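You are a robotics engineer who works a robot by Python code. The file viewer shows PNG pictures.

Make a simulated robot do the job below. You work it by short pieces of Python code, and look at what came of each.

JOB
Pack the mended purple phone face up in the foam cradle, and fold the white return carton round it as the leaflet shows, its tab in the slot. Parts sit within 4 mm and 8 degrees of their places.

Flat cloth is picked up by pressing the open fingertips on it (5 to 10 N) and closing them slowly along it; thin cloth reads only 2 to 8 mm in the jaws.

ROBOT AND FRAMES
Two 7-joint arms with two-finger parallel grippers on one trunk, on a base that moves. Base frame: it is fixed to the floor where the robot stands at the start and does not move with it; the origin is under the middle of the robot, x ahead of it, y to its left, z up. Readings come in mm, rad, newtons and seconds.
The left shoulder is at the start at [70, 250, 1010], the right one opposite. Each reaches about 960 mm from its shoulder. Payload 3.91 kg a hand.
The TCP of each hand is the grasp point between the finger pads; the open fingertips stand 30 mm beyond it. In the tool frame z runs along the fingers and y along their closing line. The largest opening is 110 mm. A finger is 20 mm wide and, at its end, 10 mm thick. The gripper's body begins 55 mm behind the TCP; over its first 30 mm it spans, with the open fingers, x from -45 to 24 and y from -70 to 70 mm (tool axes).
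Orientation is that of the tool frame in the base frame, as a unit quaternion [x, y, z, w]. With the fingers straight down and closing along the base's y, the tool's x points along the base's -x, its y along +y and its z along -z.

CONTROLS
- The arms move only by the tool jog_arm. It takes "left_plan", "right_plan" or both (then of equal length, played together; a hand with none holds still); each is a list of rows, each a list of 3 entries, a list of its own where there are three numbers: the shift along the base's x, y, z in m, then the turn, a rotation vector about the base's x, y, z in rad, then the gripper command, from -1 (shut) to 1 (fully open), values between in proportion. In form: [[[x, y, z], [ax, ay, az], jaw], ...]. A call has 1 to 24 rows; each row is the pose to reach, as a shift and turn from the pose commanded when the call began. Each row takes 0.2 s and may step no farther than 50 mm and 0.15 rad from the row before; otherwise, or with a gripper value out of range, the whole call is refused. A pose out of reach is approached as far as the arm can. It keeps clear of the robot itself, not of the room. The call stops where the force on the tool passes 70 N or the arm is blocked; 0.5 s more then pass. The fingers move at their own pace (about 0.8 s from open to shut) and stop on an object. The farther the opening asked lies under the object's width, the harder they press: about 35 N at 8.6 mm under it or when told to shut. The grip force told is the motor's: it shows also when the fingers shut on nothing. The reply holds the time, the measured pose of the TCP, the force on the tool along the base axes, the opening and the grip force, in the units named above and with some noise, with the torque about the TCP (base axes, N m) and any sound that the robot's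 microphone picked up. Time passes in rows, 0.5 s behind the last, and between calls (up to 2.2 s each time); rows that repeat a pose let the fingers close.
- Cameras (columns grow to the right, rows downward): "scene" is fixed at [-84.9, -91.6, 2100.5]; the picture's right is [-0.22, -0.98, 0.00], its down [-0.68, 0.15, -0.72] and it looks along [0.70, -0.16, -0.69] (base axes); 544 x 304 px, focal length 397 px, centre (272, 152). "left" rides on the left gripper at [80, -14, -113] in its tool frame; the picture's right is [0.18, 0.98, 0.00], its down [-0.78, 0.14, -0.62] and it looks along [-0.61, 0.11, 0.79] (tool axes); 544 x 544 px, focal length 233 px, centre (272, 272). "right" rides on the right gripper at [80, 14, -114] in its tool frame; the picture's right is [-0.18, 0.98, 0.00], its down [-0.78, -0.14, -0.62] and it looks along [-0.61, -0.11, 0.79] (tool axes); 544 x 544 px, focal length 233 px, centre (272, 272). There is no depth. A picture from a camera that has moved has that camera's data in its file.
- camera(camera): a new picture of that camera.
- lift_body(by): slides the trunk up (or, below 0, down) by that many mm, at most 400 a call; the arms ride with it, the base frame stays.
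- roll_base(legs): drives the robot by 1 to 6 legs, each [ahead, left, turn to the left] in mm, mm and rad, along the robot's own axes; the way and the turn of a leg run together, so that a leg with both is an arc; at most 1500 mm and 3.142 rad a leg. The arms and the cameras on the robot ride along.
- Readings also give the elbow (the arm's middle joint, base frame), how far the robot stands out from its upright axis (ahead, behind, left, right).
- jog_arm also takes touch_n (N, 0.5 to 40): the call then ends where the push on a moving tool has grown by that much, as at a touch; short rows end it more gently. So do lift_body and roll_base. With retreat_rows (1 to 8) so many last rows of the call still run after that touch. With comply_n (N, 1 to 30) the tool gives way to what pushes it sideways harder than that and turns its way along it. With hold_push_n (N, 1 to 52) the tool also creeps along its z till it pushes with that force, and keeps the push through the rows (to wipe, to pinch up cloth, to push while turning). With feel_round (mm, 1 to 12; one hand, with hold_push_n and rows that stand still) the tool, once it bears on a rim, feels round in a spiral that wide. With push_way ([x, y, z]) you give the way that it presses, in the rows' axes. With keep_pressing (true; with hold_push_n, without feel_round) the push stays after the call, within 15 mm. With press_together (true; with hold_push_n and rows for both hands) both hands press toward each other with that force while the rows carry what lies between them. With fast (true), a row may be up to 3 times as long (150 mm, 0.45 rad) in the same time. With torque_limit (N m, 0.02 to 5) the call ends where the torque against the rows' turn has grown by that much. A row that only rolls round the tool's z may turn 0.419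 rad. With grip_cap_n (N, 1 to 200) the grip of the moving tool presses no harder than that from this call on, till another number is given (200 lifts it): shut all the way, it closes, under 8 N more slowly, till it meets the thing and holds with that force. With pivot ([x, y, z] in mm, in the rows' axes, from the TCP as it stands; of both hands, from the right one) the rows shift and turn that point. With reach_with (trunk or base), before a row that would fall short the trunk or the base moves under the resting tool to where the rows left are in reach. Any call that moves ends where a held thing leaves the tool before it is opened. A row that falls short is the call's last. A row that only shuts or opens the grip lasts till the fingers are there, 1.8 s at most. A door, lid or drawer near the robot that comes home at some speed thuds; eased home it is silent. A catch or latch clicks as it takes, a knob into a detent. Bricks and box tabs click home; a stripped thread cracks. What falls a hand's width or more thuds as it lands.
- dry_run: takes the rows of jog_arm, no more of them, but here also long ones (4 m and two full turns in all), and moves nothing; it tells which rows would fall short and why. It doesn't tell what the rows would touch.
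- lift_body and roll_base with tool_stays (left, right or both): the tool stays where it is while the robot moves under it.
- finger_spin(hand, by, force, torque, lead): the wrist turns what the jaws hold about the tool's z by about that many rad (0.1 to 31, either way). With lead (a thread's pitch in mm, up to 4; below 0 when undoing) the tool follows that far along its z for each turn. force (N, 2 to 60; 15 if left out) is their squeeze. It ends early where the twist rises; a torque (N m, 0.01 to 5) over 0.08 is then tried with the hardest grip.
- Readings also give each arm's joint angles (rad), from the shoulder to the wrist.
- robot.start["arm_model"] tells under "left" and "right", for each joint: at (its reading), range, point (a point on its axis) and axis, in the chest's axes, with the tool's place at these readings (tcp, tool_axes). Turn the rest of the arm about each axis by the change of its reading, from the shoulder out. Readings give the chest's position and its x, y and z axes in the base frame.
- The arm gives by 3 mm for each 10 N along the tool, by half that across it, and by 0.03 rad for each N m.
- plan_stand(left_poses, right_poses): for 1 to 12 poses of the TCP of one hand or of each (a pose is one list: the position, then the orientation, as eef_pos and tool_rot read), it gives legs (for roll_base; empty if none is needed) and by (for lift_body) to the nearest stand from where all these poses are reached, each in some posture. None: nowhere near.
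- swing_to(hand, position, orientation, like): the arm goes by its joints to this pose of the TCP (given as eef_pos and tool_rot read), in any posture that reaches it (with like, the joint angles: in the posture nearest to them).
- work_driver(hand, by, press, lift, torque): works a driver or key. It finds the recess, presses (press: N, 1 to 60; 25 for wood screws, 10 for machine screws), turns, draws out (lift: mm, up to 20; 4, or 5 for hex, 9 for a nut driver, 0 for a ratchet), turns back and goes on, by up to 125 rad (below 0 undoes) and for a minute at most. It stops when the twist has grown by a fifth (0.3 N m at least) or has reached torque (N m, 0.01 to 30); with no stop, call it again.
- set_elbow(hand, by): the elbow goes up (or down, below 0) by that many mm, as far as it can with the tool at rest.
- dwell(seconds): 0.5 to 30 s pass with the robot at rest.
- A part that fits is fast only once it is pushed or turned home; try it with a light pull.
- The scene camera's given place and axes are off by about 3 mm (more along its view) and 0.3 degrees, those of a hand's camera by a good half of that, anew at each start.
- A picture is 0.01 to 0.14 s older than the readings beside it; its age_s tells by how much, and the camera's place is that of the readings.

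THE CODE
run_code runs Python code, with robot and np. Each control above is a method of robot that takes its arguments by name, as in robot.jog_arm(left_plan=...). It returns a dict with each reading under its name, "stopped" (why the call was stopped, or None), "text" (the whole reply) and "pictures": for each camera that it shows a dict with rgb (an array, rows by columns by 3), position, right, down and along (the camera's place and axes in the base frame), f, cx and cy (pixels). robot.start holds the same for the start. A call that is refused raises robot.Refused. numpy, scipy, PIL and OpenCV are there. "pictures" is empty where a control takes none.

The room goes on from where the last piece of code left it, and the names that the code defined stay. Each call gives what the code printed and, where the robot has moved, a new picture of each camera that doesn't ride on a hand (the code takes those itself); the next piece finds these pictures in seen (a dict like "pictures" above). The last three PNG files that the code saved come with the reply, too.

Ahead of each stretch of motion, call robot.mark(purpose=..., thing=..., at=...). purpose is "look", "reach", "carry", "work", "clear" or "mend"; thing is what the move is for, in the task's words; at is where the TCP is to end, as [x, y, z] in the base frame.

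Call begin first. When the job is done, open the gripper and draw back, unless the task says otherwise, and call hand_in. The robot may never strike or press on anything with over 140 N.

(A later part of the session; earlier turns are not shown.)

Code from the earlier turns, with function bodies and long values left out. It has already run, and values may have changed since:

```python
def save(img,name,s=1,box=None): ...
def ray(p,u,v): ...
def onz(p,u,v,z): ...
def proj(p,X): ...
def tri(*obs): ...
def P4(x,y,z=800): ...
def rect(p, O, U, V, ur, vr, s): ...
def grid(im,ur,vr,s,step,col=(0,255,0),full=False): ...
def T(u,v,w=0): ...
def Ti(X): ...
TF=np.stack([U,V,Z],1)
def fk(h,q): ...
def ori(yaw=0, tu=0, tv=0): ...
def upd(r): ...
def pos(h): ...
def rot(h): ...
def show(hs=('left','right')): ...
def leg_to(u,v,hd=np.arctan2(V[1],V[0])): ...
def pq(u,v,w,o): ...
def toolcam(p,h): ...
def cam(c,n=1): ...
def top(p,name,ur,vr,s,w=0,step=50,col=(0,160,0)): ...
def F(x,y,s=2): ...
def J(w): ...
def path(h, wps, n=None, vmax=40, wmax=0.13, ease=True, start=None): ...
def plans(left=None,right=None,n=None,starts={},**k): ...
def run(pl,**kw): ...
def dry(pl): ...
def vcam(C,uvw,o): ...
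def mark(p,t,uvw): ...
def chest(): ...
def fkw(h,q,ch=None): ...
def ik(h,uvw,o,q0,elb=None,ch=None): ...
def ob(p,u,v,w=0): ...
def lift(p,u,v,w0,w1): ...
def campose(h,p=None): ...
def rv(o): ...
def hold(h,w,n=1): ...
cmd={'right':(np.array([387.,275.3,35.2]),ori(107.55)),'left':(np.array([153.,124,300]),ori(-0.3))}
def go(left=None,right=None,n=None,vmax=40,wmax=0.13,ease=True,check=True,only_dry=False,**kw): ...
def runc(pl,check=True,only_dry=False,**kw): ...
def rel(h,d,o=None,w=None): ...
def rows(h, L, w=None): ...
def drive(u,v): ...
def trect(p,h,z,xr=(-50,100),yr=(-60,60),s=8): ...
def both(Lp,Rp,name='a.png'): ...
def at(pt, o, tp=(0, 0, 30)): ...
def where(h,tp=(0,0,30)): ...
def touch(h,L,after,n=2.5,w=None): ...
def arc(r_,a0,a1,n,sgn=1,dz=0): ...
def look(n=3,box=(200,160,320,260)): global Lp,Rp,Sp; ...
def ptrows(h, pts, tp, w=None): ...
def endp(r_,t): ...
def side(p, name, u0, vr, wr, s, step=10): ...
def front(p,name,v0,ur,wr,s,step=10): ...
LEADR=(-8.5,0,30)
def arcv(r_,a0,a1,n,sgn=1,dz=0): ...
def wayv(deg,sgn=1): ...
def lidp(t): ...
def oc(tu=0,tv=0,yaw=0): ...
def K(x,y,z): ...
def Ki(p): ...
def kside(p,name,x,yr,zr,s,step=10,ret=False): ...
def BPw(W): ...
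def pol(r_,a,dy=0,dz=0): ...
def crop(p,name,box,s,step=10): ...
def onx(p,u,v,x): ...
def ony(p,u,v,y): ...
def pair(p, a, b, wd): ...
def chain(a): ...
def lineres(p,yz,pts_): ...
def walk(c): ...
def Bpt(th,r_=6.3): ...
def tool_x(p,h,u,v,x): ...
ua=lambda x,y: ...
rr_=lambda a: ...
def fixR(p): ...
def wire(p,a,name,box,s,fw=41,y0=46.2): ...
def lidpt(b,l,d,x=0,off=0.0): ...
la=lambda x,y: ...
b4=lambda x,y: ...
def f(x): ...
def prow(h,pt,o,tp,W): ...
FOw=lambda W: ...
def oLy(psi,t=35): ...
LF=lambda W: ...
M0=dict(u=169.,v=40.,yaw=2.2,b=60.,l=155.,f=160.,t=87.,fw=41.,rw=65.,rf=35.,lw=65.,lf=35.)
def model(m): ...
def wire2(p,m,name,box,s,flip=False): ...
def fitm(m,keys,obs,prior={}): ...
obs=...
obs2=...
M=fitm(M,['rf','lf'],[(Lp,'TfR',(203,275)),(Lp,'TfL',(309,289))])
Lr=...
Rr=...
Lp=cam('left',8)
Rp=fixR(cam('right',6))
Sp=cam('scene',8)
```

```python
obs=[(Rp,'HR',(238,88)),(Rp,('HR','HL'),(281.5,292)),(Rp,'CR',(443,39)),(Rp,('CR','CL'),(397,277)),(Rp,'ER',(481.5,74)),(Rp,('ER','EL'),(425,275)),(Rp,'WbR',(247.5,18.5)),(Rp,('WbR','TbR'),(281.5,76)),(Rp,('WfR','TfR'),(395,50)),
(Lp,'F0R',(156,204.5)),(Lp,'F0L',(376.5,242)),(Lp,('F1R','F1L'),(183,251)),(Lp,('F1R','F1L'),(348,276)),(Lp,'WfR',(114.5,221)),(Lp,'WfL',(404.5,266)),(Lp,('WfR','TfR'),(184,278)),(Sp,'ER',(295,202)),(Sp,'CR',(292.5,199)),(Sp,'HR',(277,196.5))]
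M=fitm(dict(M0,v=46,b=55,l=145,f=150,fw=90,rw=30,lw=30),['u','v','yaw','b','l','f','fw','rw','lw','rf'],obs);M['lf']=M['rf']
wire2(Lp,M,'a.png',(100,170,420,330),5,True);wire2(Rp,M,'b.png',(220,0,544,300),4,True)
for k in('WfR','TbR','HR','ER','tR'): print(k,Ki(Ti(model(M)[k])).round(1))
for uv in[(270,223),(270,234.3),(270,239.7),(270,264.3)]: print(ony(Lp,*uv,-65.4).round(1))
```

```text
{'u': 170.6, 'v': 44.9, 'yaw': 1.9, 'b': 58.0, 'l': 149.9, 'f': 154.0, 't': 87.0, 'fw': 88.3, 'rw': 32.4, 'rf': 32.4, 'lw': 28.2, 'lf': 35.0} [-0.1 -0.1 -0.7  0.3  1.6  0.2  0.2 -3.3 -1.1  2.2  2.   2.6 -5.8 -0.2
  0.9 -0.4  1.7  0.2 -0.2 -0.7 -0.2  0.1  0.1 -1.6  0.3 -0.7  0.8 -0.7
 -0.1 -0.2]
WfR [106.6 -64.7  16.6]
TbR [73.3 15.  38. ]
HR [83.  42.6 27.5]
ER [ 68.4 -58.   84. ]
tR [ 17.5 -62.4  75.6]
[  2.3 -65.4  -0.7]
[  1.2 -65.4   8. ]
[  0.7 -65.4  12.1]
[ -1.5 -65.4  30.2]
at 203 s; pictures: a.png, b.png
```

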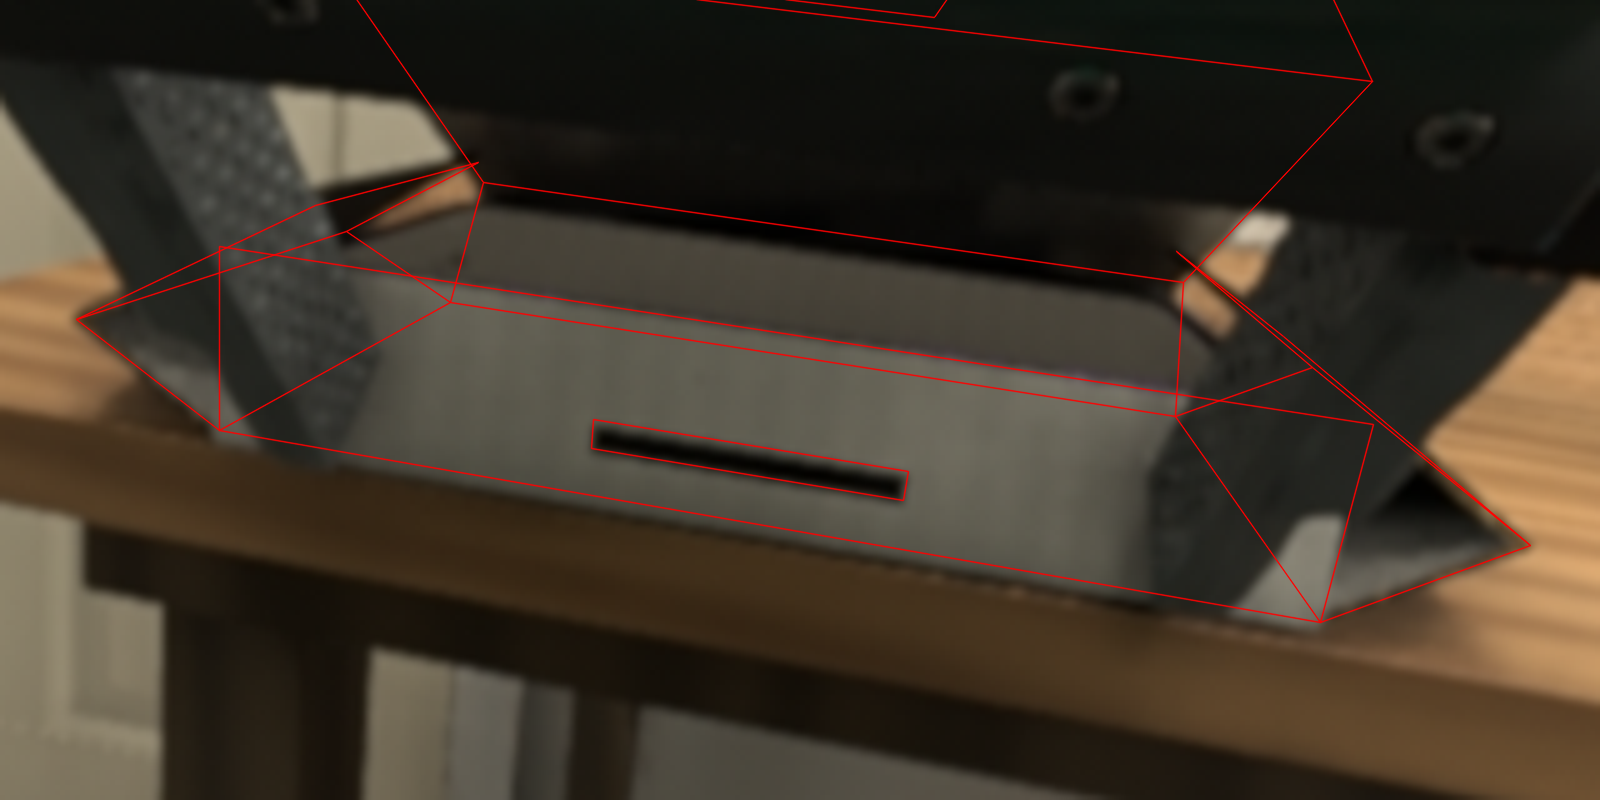

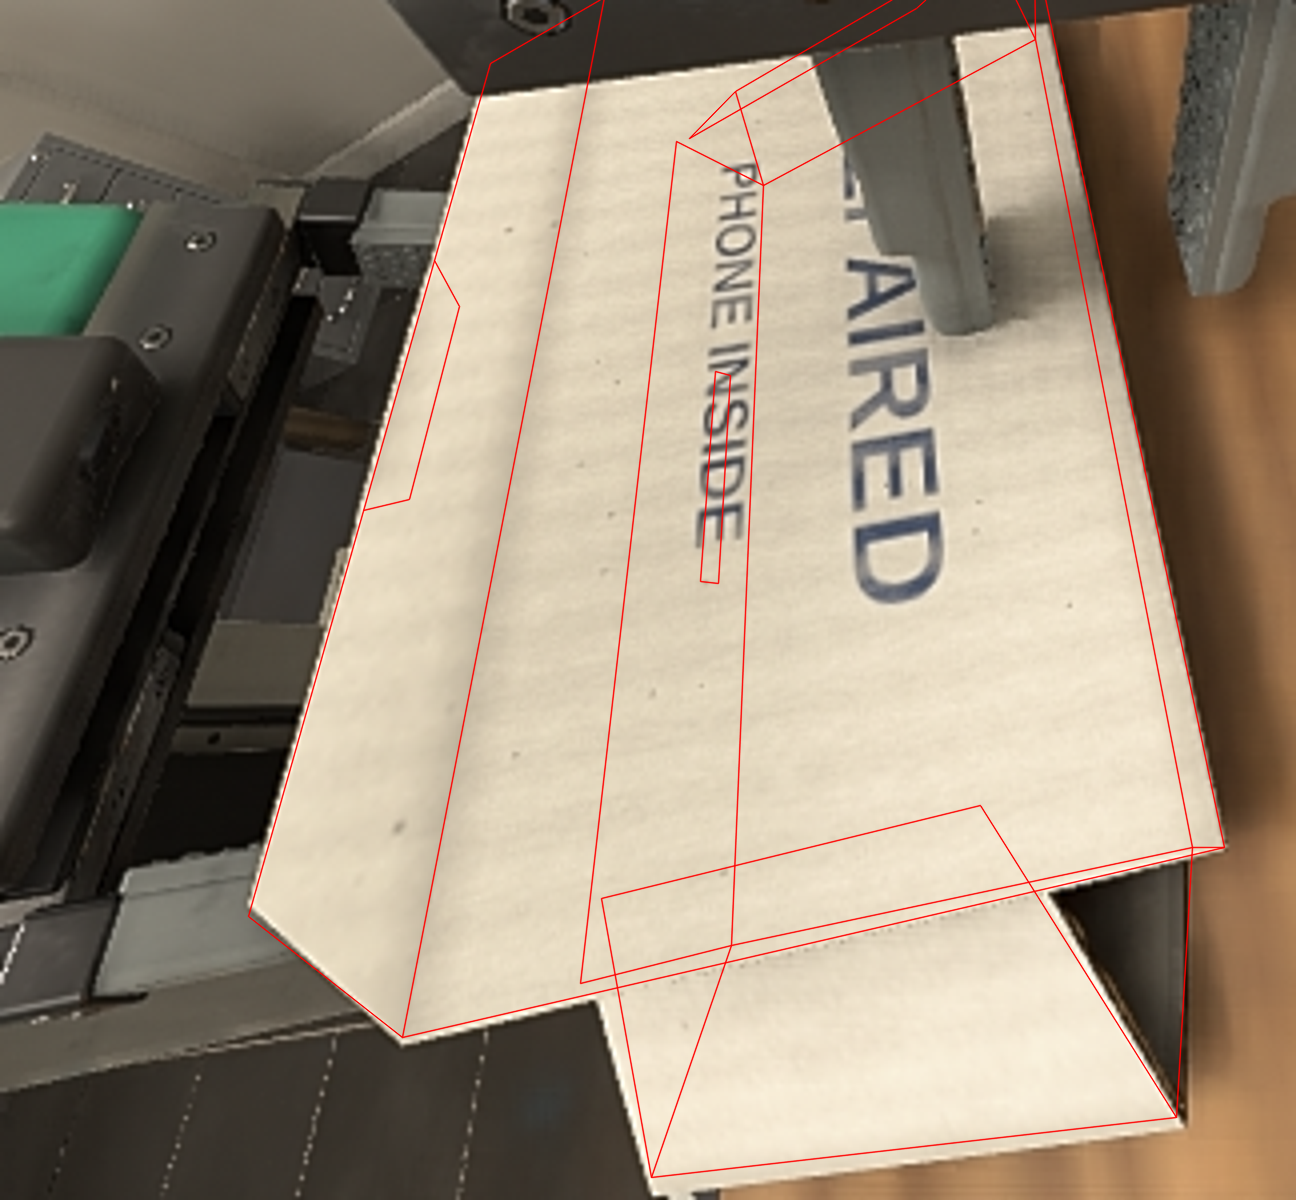

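```python
LY=[-59,-53,-47,-41,-34,-26,-18,-12,-9.5]
RY=[(16.5,41),(16.5,41),(16.5,41),(17,40.7),(22,40.3),(29.5,40),(37.5,40),(43.5,40),(46,40)]
Lr=[prow('left',K(0,y,18),oc(40),LEADR,110) for y in LY]
Rr=[prow('right',K(0,y,z),oc(-30,0,90),FOw(33),33) for y,z in RY]
mark('mend','white return carton',at(K(0,LY[-1],18),oc(40),LEADR))
r=runc({'left':Lr,'right':Rr})
print(Ki(where('right',FOw(33))).round(1),Ki(where('right',BPw(33))).round(1),Ki(where('left',LEADR)).round(1))
look()
```

```text
["left joints allow a turn about the tool's z of: [4.712, -1.222]", "right joints allow a turn about the tool's z of: [3.84, -2.443]"]
t 205.5 stopped: None
left uvw [171.3  25.   35.4] rot [39.7  0.5  2.1] F [  2.1 -11.   -2.2] M [-0.22  0.02 -0.05] w 108.4 g 0.0 
   q [1.866, 0.269, -1.881, 2.279, 1.019, -1.546, 2.121] elb [-152.   15.  311.]
right uvw [165.4 150.8  54.8] rot [-24.2  23.3  89.7] F [-0.9  6.4  8. ] M [-0.09 -0.   -0.08] w 32.5 g 0.1 
   q [1.613, 0.131, -1.588, 1.157, 2.063, -1.857, -0.52] elb [467.  29. 219.]
base [ 181. -436.] 37.3 chest z 1002.9
left meas-cmd [ 0.9 -4.1 -0.1]
right meas-cmd [1.1 2.5 2.1]
[ 1.1 48.5 42.2] [ 1.2 85.6 20.6] [  0.9 -13.7  17.8]
at 205 s; pictures: scene, a.png, c.png
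```

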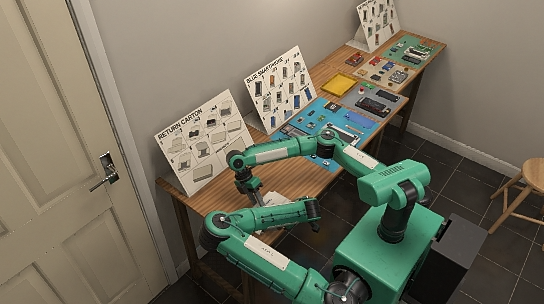

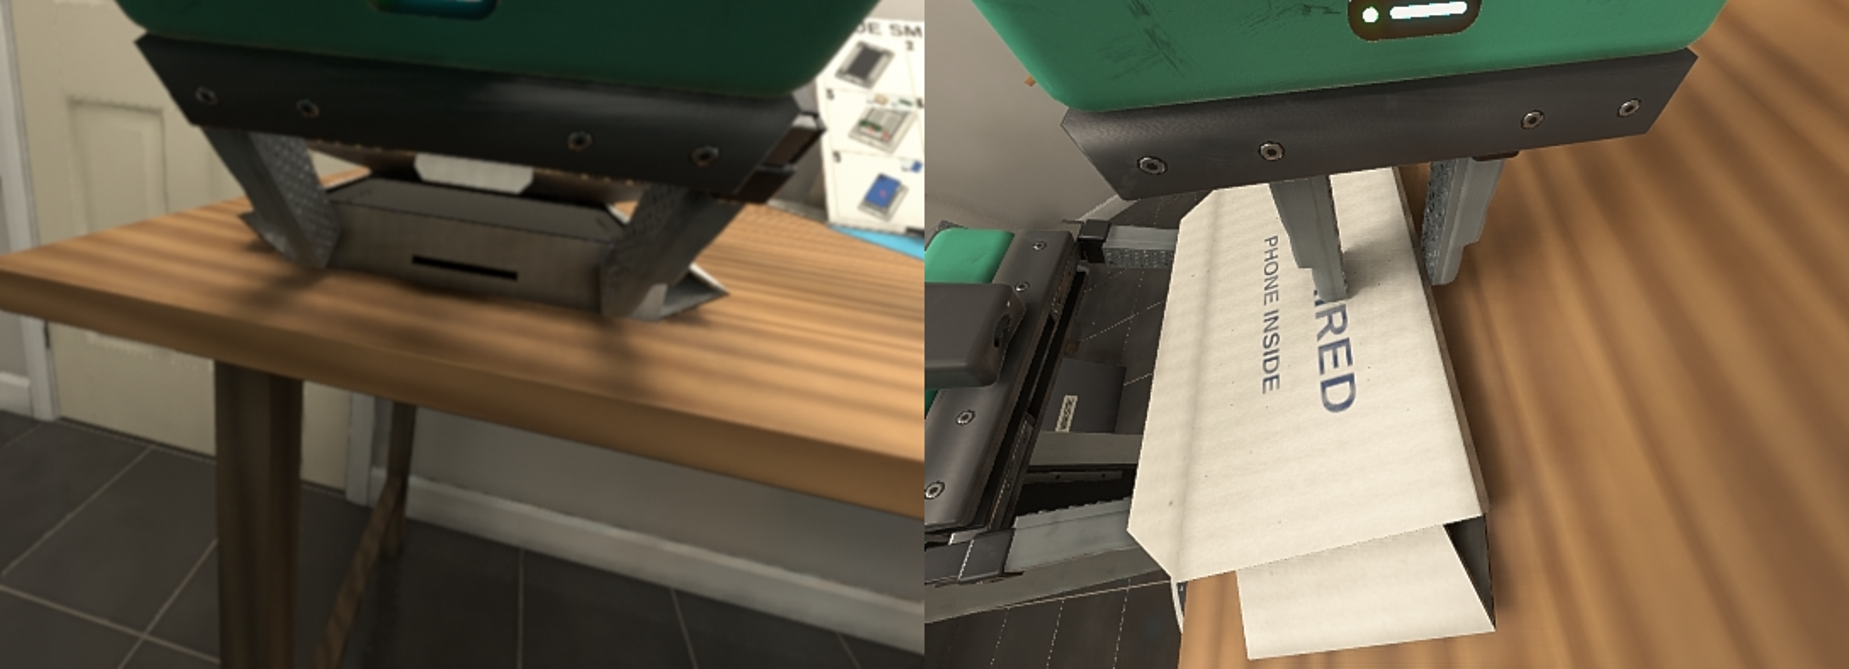

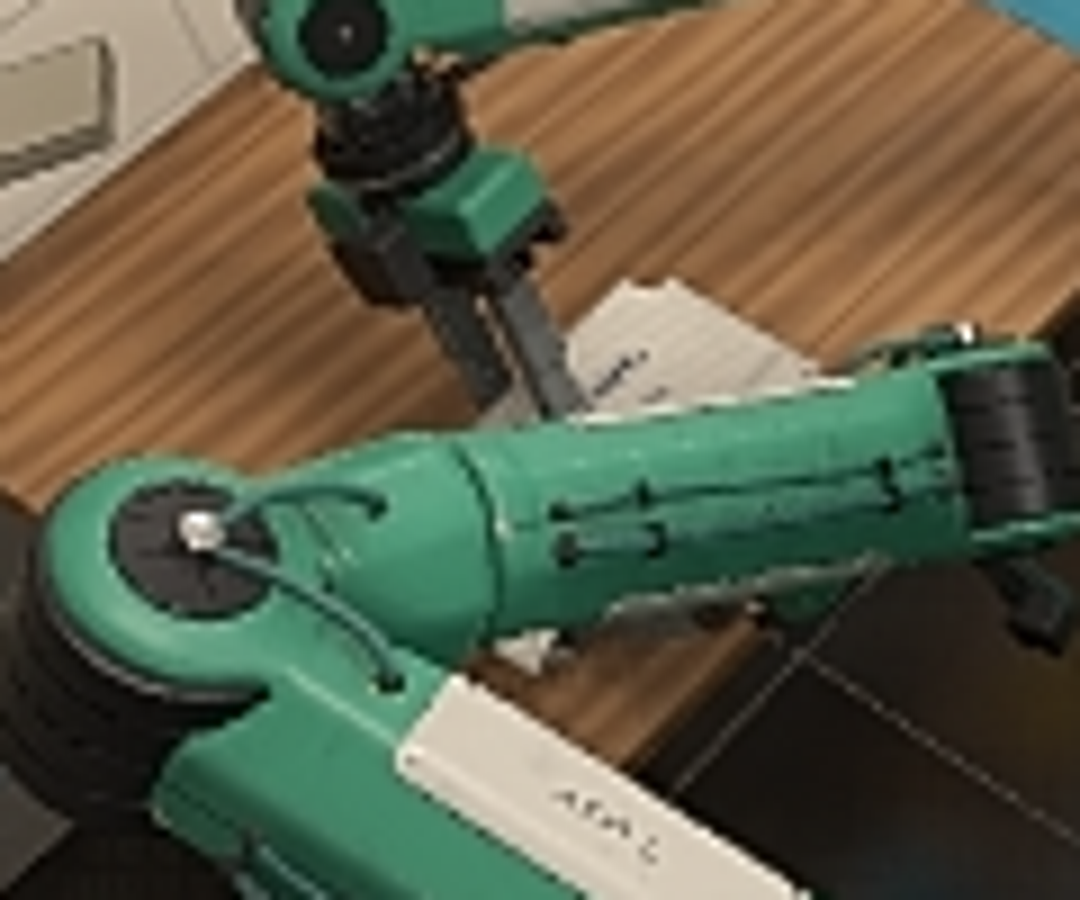

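```python
Lp=cam('left',8);Rp=fixR(cam('right',6))
obs=[(Rp,'HR',ua(1482,515)),(Rp,('HR','HL'),ua(1393,170)),(Rp,'CR',ua(1180,581)),(Rp,'ER',ua(1128,529)),(Rp,'EL',ua(1182,218)),(Rp,'WbR',ua(1495,630)),(Rp,'WfR',ua(1248,659)),(Rp,('WbR','TbR'),ua(1445,524)),(Rp,('WfR','TfR'),ua(1237,571)),
(Lp,'F0R',la(660,320)),(Lp,'WfR',la(728,295)),(Lp,'WfL',la(240,213)),(Lp,'tR',la(519,193)),(Lp,'tL',la(424,179))]
M=fitm(dict(M,v=97,b=75,l=168,f=172),['u','v','yaw','b','l','f','rw','lw','rf'],obs,dict(f=(172,0.2)));M['lf']=M['rf']
wire2(Lp,M,'a.png',(100,170,420,330),5,True);wire2(Rp,M,'b.png',(190,0,514,300),4,True)
for k in('WfR','TbR','HR','ER','tR'): print(k,Ki(Ti(model(M)[k])).round(1))
save(Lp['rgb'][170:330,100:420][::-1,::-1],'c.png',5)
```

```text
{'u': 169.7, 'v': 96.3, 'yaw': 1.8, 'b': 77.0, 'l': 167.1, 'f': 167.4, 't': 87.0, 'fw': 88.3, 'rw': 33.0, 'rf': 24.3, 'lw': 35.3, 'lf': 32.4} [ 1.  -0.3 -0.   0.3  0.4 -0.8 -4.  -1.5  2.3 -0.8  1.7 -1.1  2.7  4.
 -3.5 -0.2 -0.2 -1.9  0.9  0.4  0.3  0.6  0.2 -1.2 -0.4 -0.9]
WfR [107.5 -13.4  16.8]
TbR [71.6 66.3 33.2]
HR [84.1 84.4 31.4]
ER [ 69.3 -28.1  57.1]
tR [ 18.5 -30.4  47.8]
at 205 s; pictures: a.png, b.png, c.png
```

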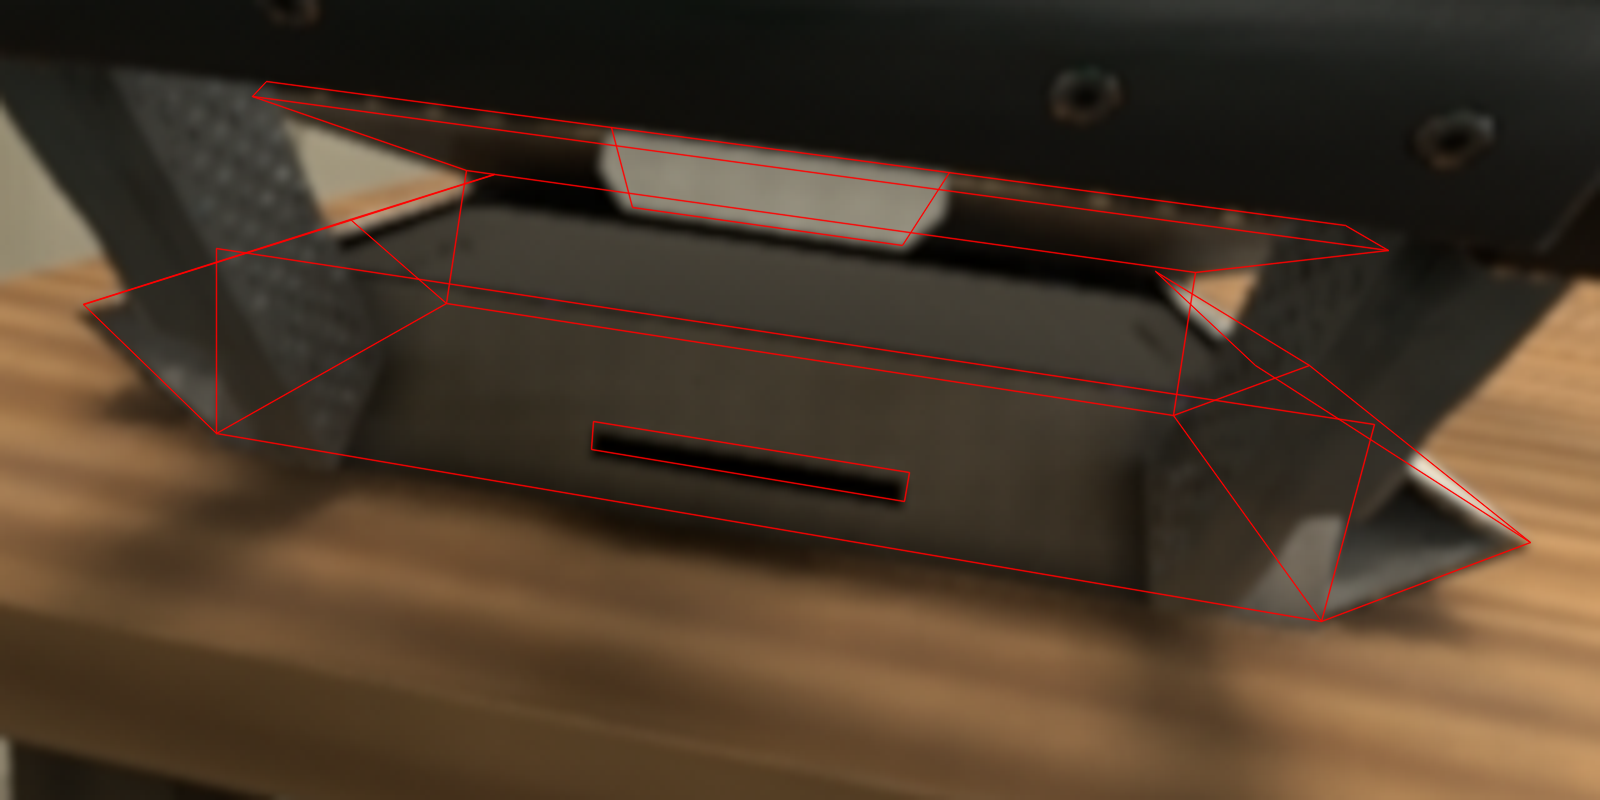

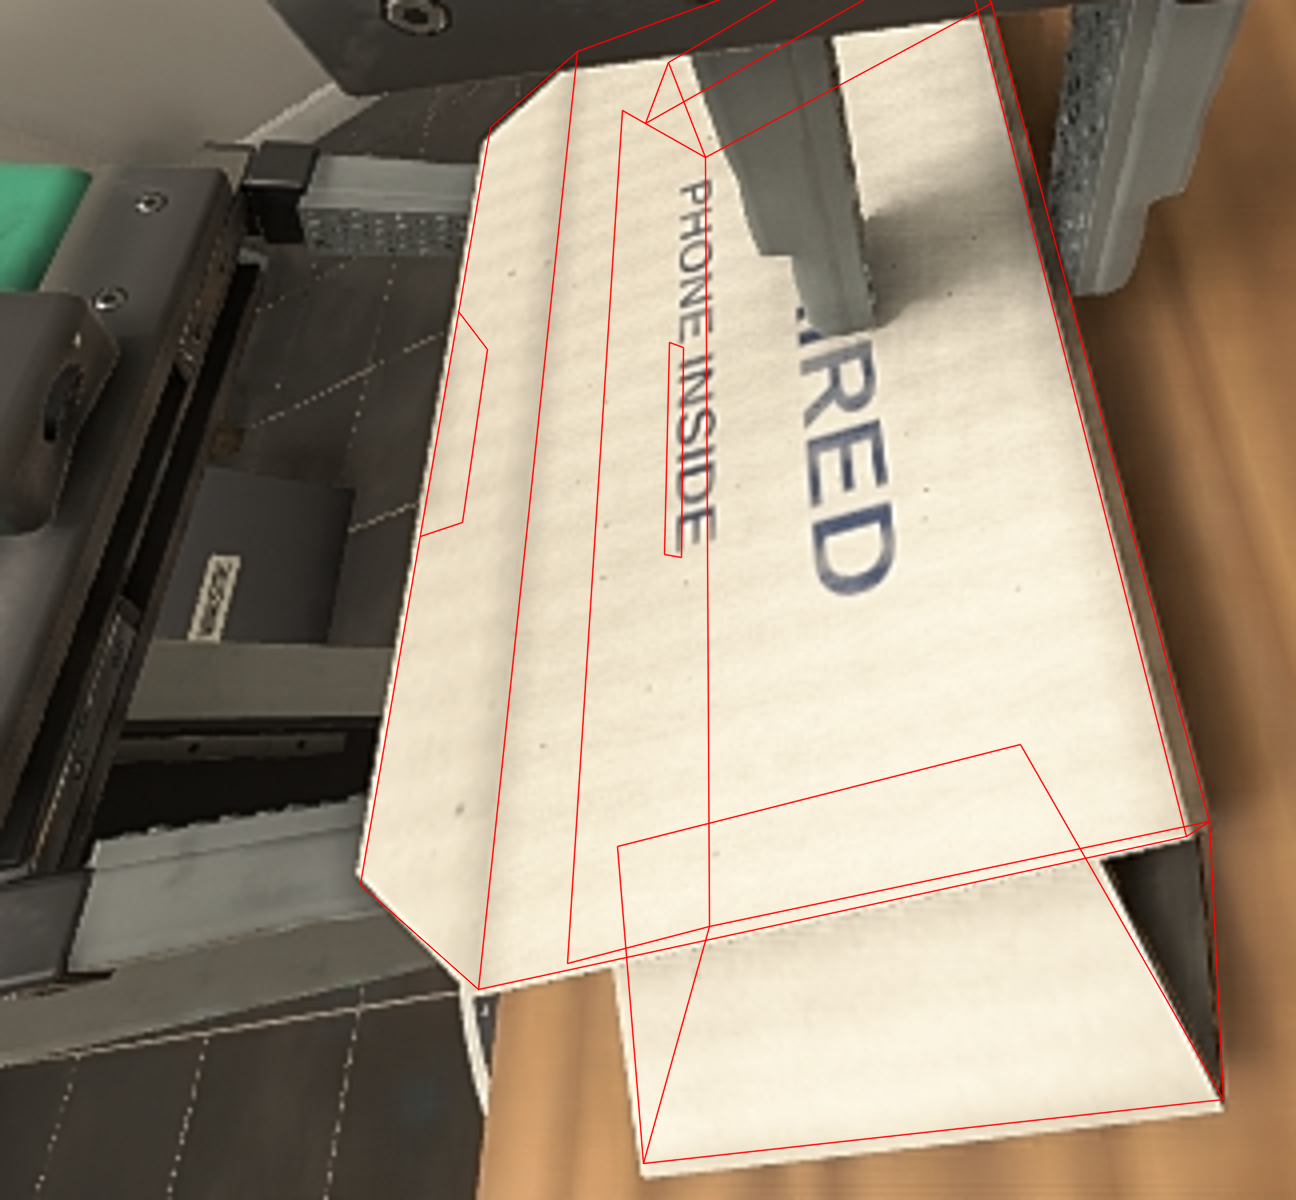

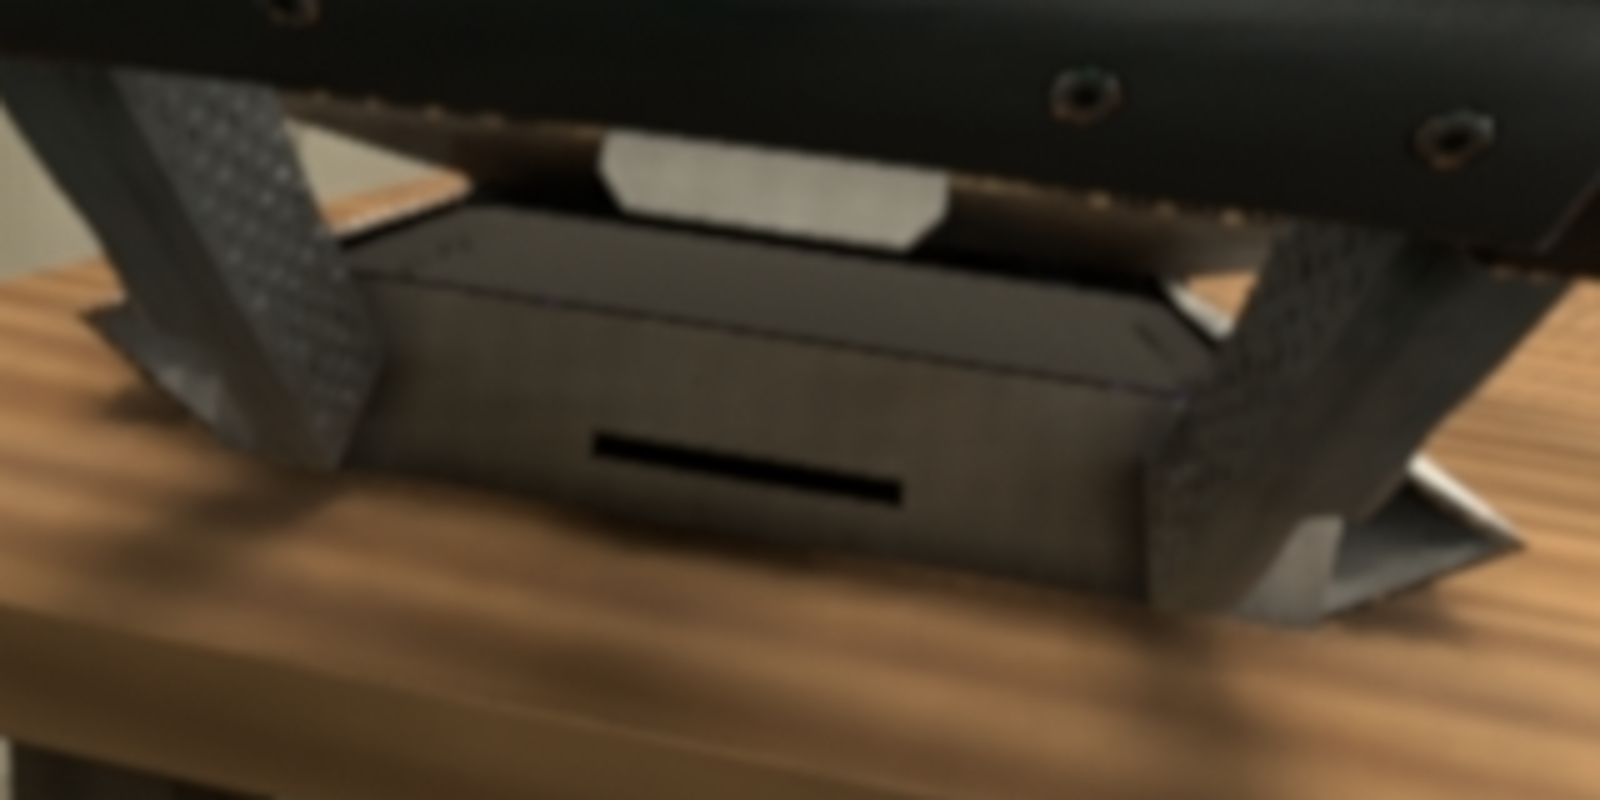

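```python
LP=[(0,-9.5,18,110),(0,-9.5,18,110),(0,-18,18,110),(0,-36,18.5,110),(8,-52,20,90),(42,-56,21,50),(86,-55,22,10),(120,-40,22,0),(127,-10,22,0),(125,12,22,0),(123,16,22,0)]
RB=[(81.5,19,-27.5),(80,19.5,-24),(79.5,19.5,-19),(79.5,19.2,-15)]+[(79.5,19,-15)]*7
Lr=[prow('left',K(x,y,z),oc(40),LEADR,W) for x,y,z,W in LP]
Rr=[prow('right',K(0,y,z),oc(tu,0,90),BPw(33),33) for y,z,tu in RB]
mark('mend','right side wall of the white return carton',at(K(*LP[-1][:3]),oc(40),LEADR))
r=runc({'left':Lr,'right':Rr})
print(Ki(where('right',FOw(33))).round(1),Ki(where('right',BPw(33))).round(1),Ki(where('left',LEADR)).round(1))
look()
```

```text
["left joints allow a turn about the tool's z of: [5.236, -1.396]", "right joints allow a turn about the tool's z of: [3.84, -2.618]"]
t 208.1 stopped: None
left uvw [297.7  51.6  45.1] rot [39.9  1.3  2.8] F [  8.7 -17.9  10.2] M [-0.02  0.24  0.61] w 61.6 g 0.1 
   q [1.836, -0.024, -1.808, 1.929, 1.107, -1.564, 2.058] elb [-36.  22. 302.]
right uvw [165.1 138.1  63.5] rot [-12.   11.7  91.7] F [-4.5 14.  23.4] M [-0.23 -0.15  0.1 ] w 33.1 g 1.4 
   q [1.679, 0.206, -1.613, 1.393, 1.916, -1.677, -0.421] elb [495.  27. 246.]
base [ 181. -436.] 37.3 chest z 1002.8
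left meas-cmd [ 5.4 -7.8  5.6]
right meas-cmd [ 0.3  2.5 11.3]
[ 0.4 40.4 41.4] [ 0.3 82.  30.2] [127.6   8.   27.5]
at 210 s; pictures: scene, a.png, c.png
```

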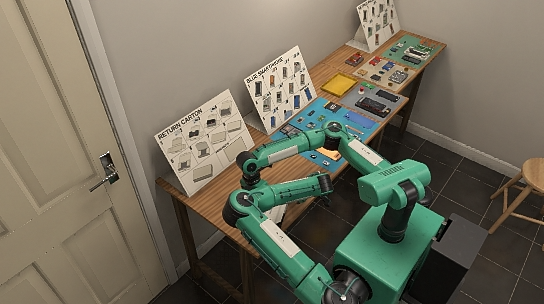

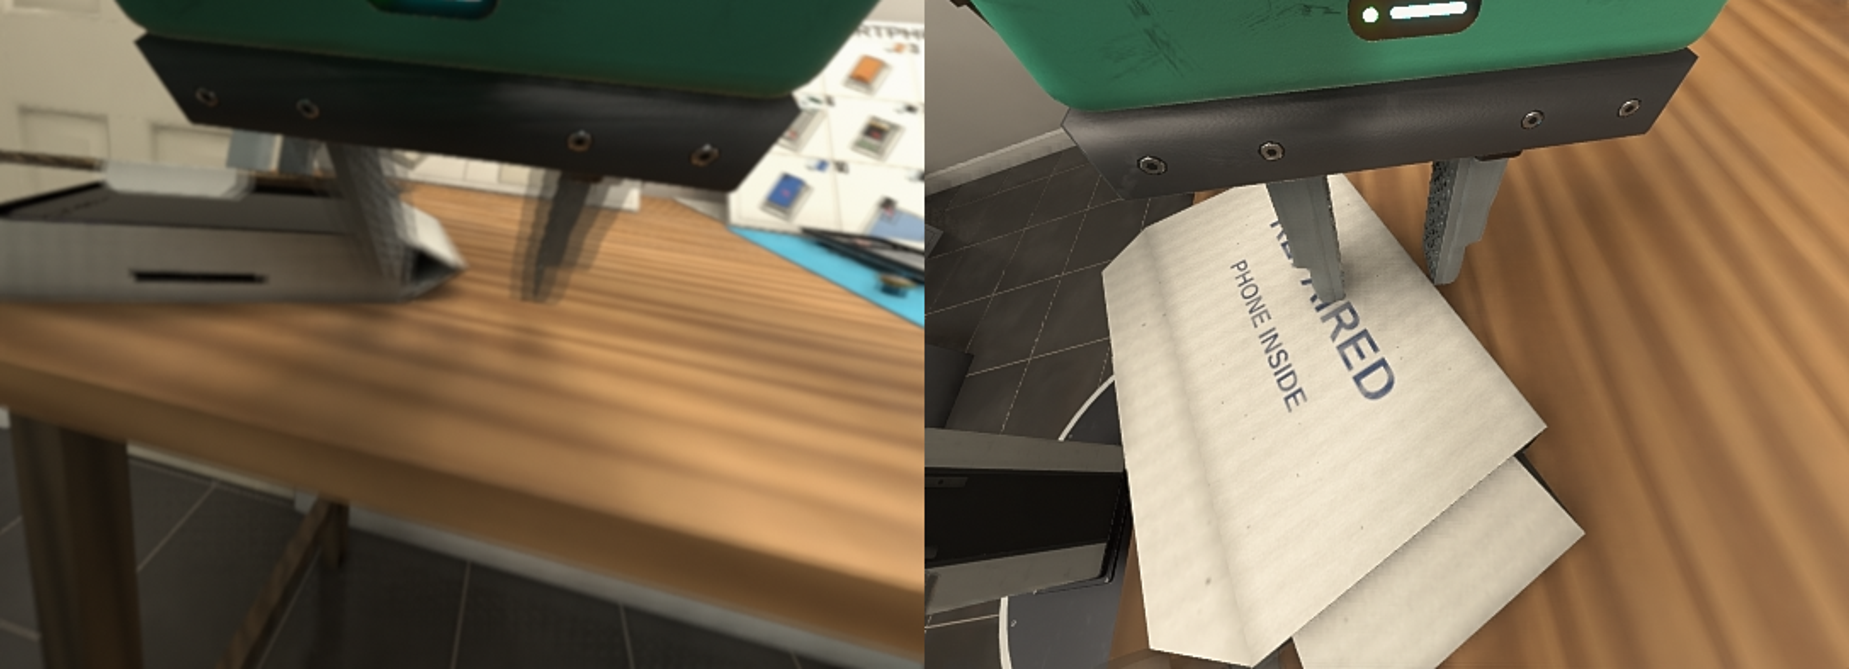

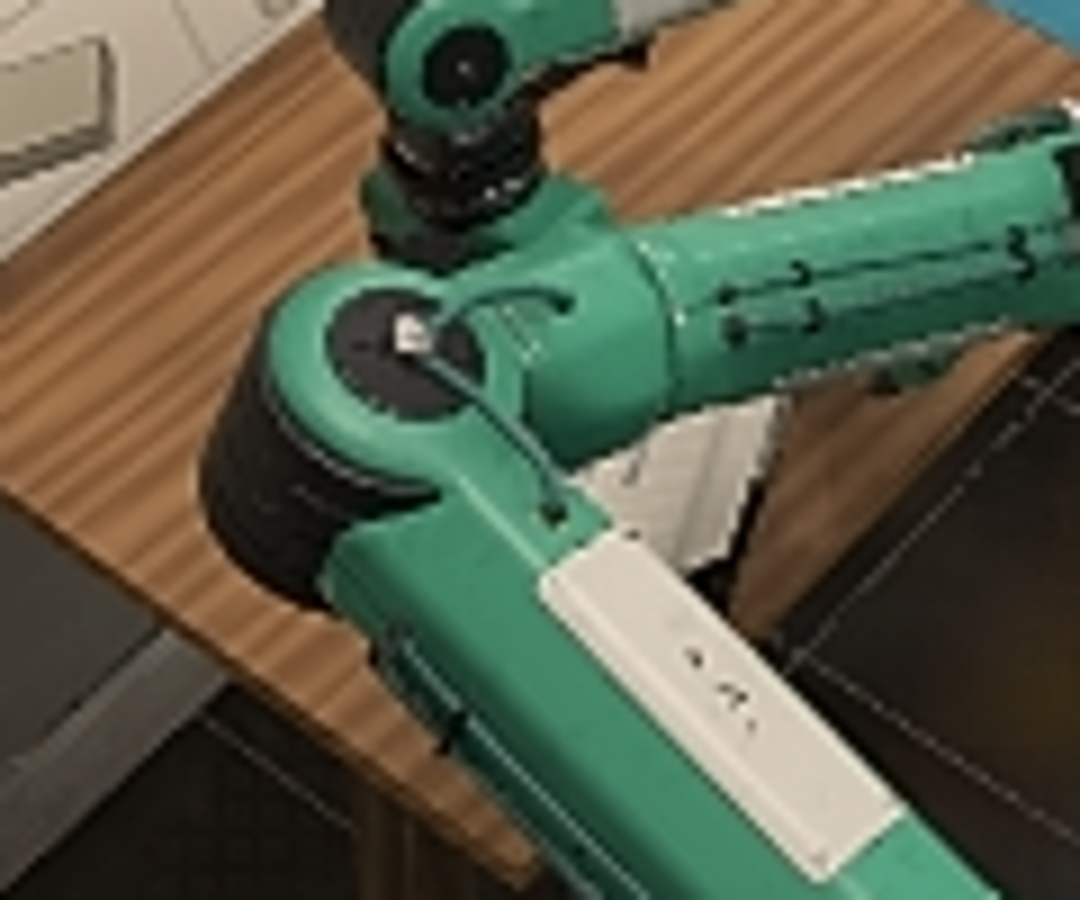

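```python
r=robot.camera(camera='left');print(r['text'][:1500]);print(r.keys())
look()
```

```text
taken
dict_keys(['stopped', 'text', 'taken', 'pictures'])
at 210 s; pictures: a.png, c.png
```

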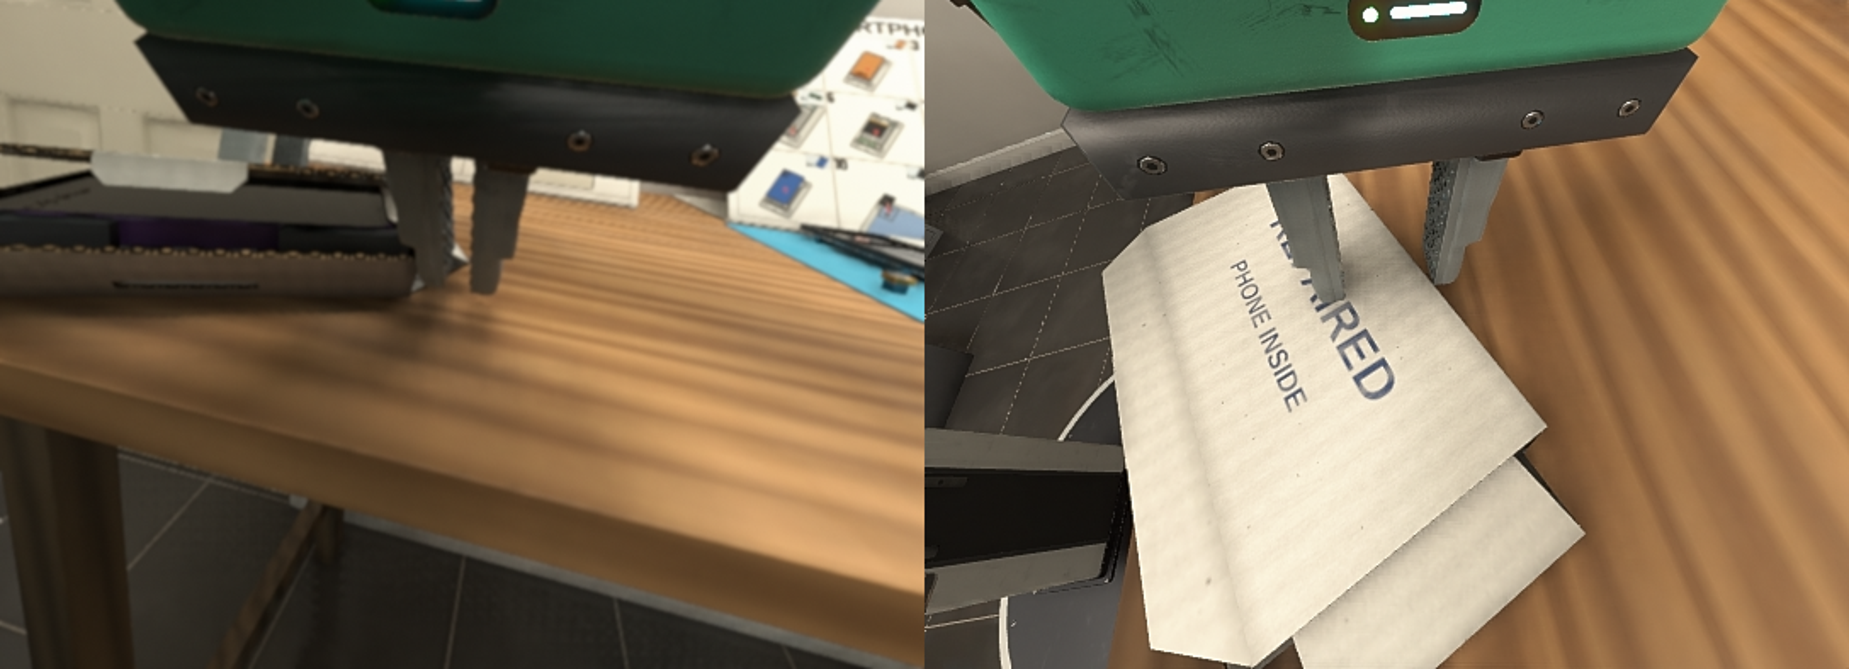

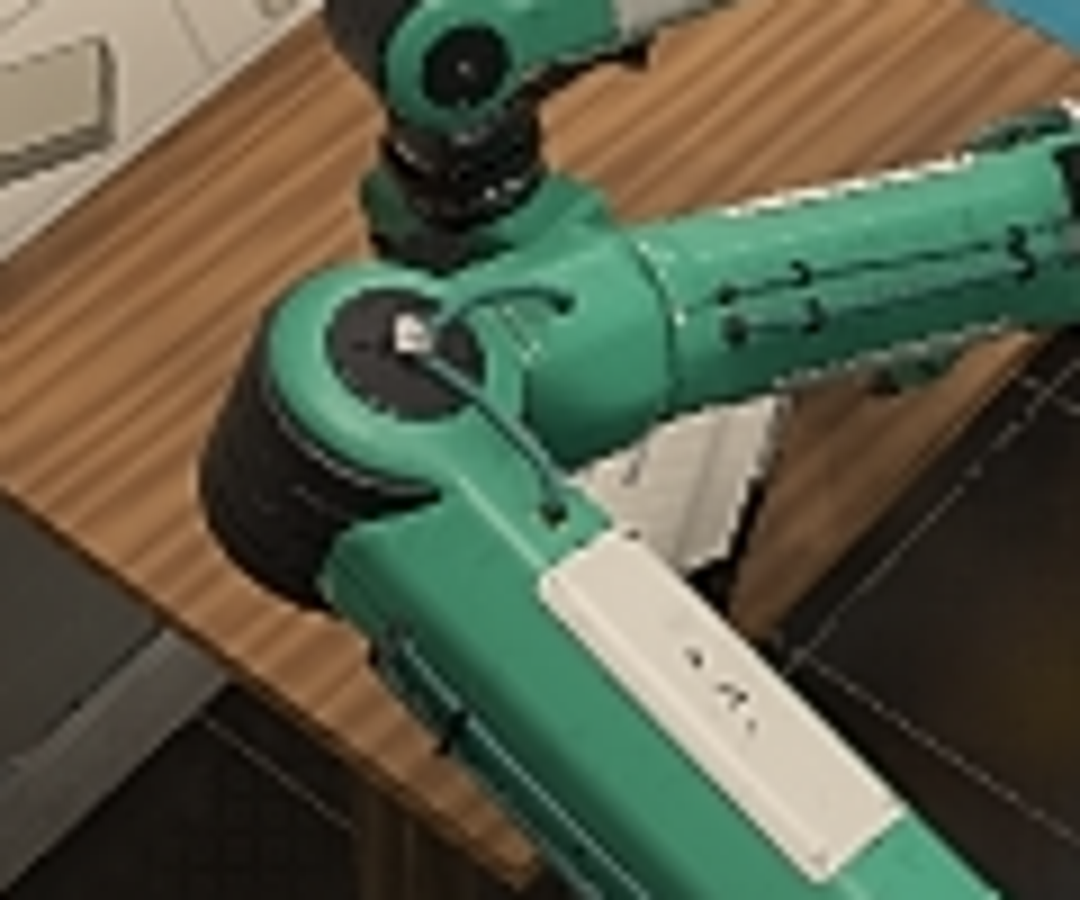

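```python
Lp=cam('left',8);Rp=fixR(cam('right',6))
obs=[(Rp,'HR',ua(1547,426)),(Rp,('HR','HL'),ua(1345,176)),(Rp,'CR',ua(1255,666)),(Rp,'CL',ua(1146,224)),(Rp,'ER',ua(1150,650)),(Rp,'EL',ua(1102,273)),(Rp,'WbR',ua(1585,533)),(Rp,('WfR','WbR'),ua(1421,668)),(Rp,('WbR','TbR'),ua(1511,456)),(Rp,('WfR','TfR'),ua(1293,637)),
(Lp,'F0R',la(410,293)),(Lp,'WfR',la(468,263)),(Lp,'tR',la(235,192)),(Lp,'tL',la(100,184)),(Lp,'F1R',la(412,255)),(Lp,('F1R','F1L'),la(10,252))]
M=fitm(dict(M,yaw=23,v=100,fw=50),['u','v','yaw','b','l','f','fw','rw','rf'],obs,dict(f=(172,0.2)));M['lf']=M['rf']
wire2(Lp,M,'a.png',(224,170,544,330),5,True);wire2(Rp,M,'b.png',(140,0,464,300),4,True)
for k in('WfR','WbR','TbR','HR','ER','tR','F1R'): print(k,Ti(model(M)[k]).round(1))
print(Ti(np.array(Lp['position'])),cmd['left'][0]+TF.T@cmd['left'][1].apply([80,-14,-113]))
print(Ti(np.array(cam('right',6)['position'])),cmd['right'][0]+TF.T@cmd['right'][1].apply([80,14,-114]))
save(Lp['rgb'][170:330,224:544][::-1,::-1],'c.png',5)
```

```text
{'u': 178.7, 'v': 90.2, 'yaw': 23.9, 'b': 80.4, 'l': 170.0, 'f': 165.9, 't': 87.0, 'fw': 48.6, 'rw': 28.6, 'rf': 37.0, 'lw': 35.3, 'lf': 24.3} [ 2.8 -0.2  0.2  2.4  3.6 -1.1 -0.7  0.5 -1.8 -0.4  4.4 -0.   3.1 -1.4
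  2.5 -0.7 -0.4  0.9 -0.7  0.6  2.2 -0.9 -4.3 -0.9 -5.6 -3.  -2.5 -1.2]
WfR [294.5  92.8  14.9]
WbR [258.5 174.2  14.9]
TbR [233.1 152.6  39. ]
HR [232.7 170.3  31.8]
ER [265.8  60.9  53.3]
tR [220.5  37.7  44. ]
F1R [280.   63.3  23.2]
[314.531 -74.874  76.3  ] [311.416 -73.949  74.658]
[245.31  156.813 176.3  ] [244.091 154.658 165.987]
at 210 s; pictures: a.png, b.png, c.png
```

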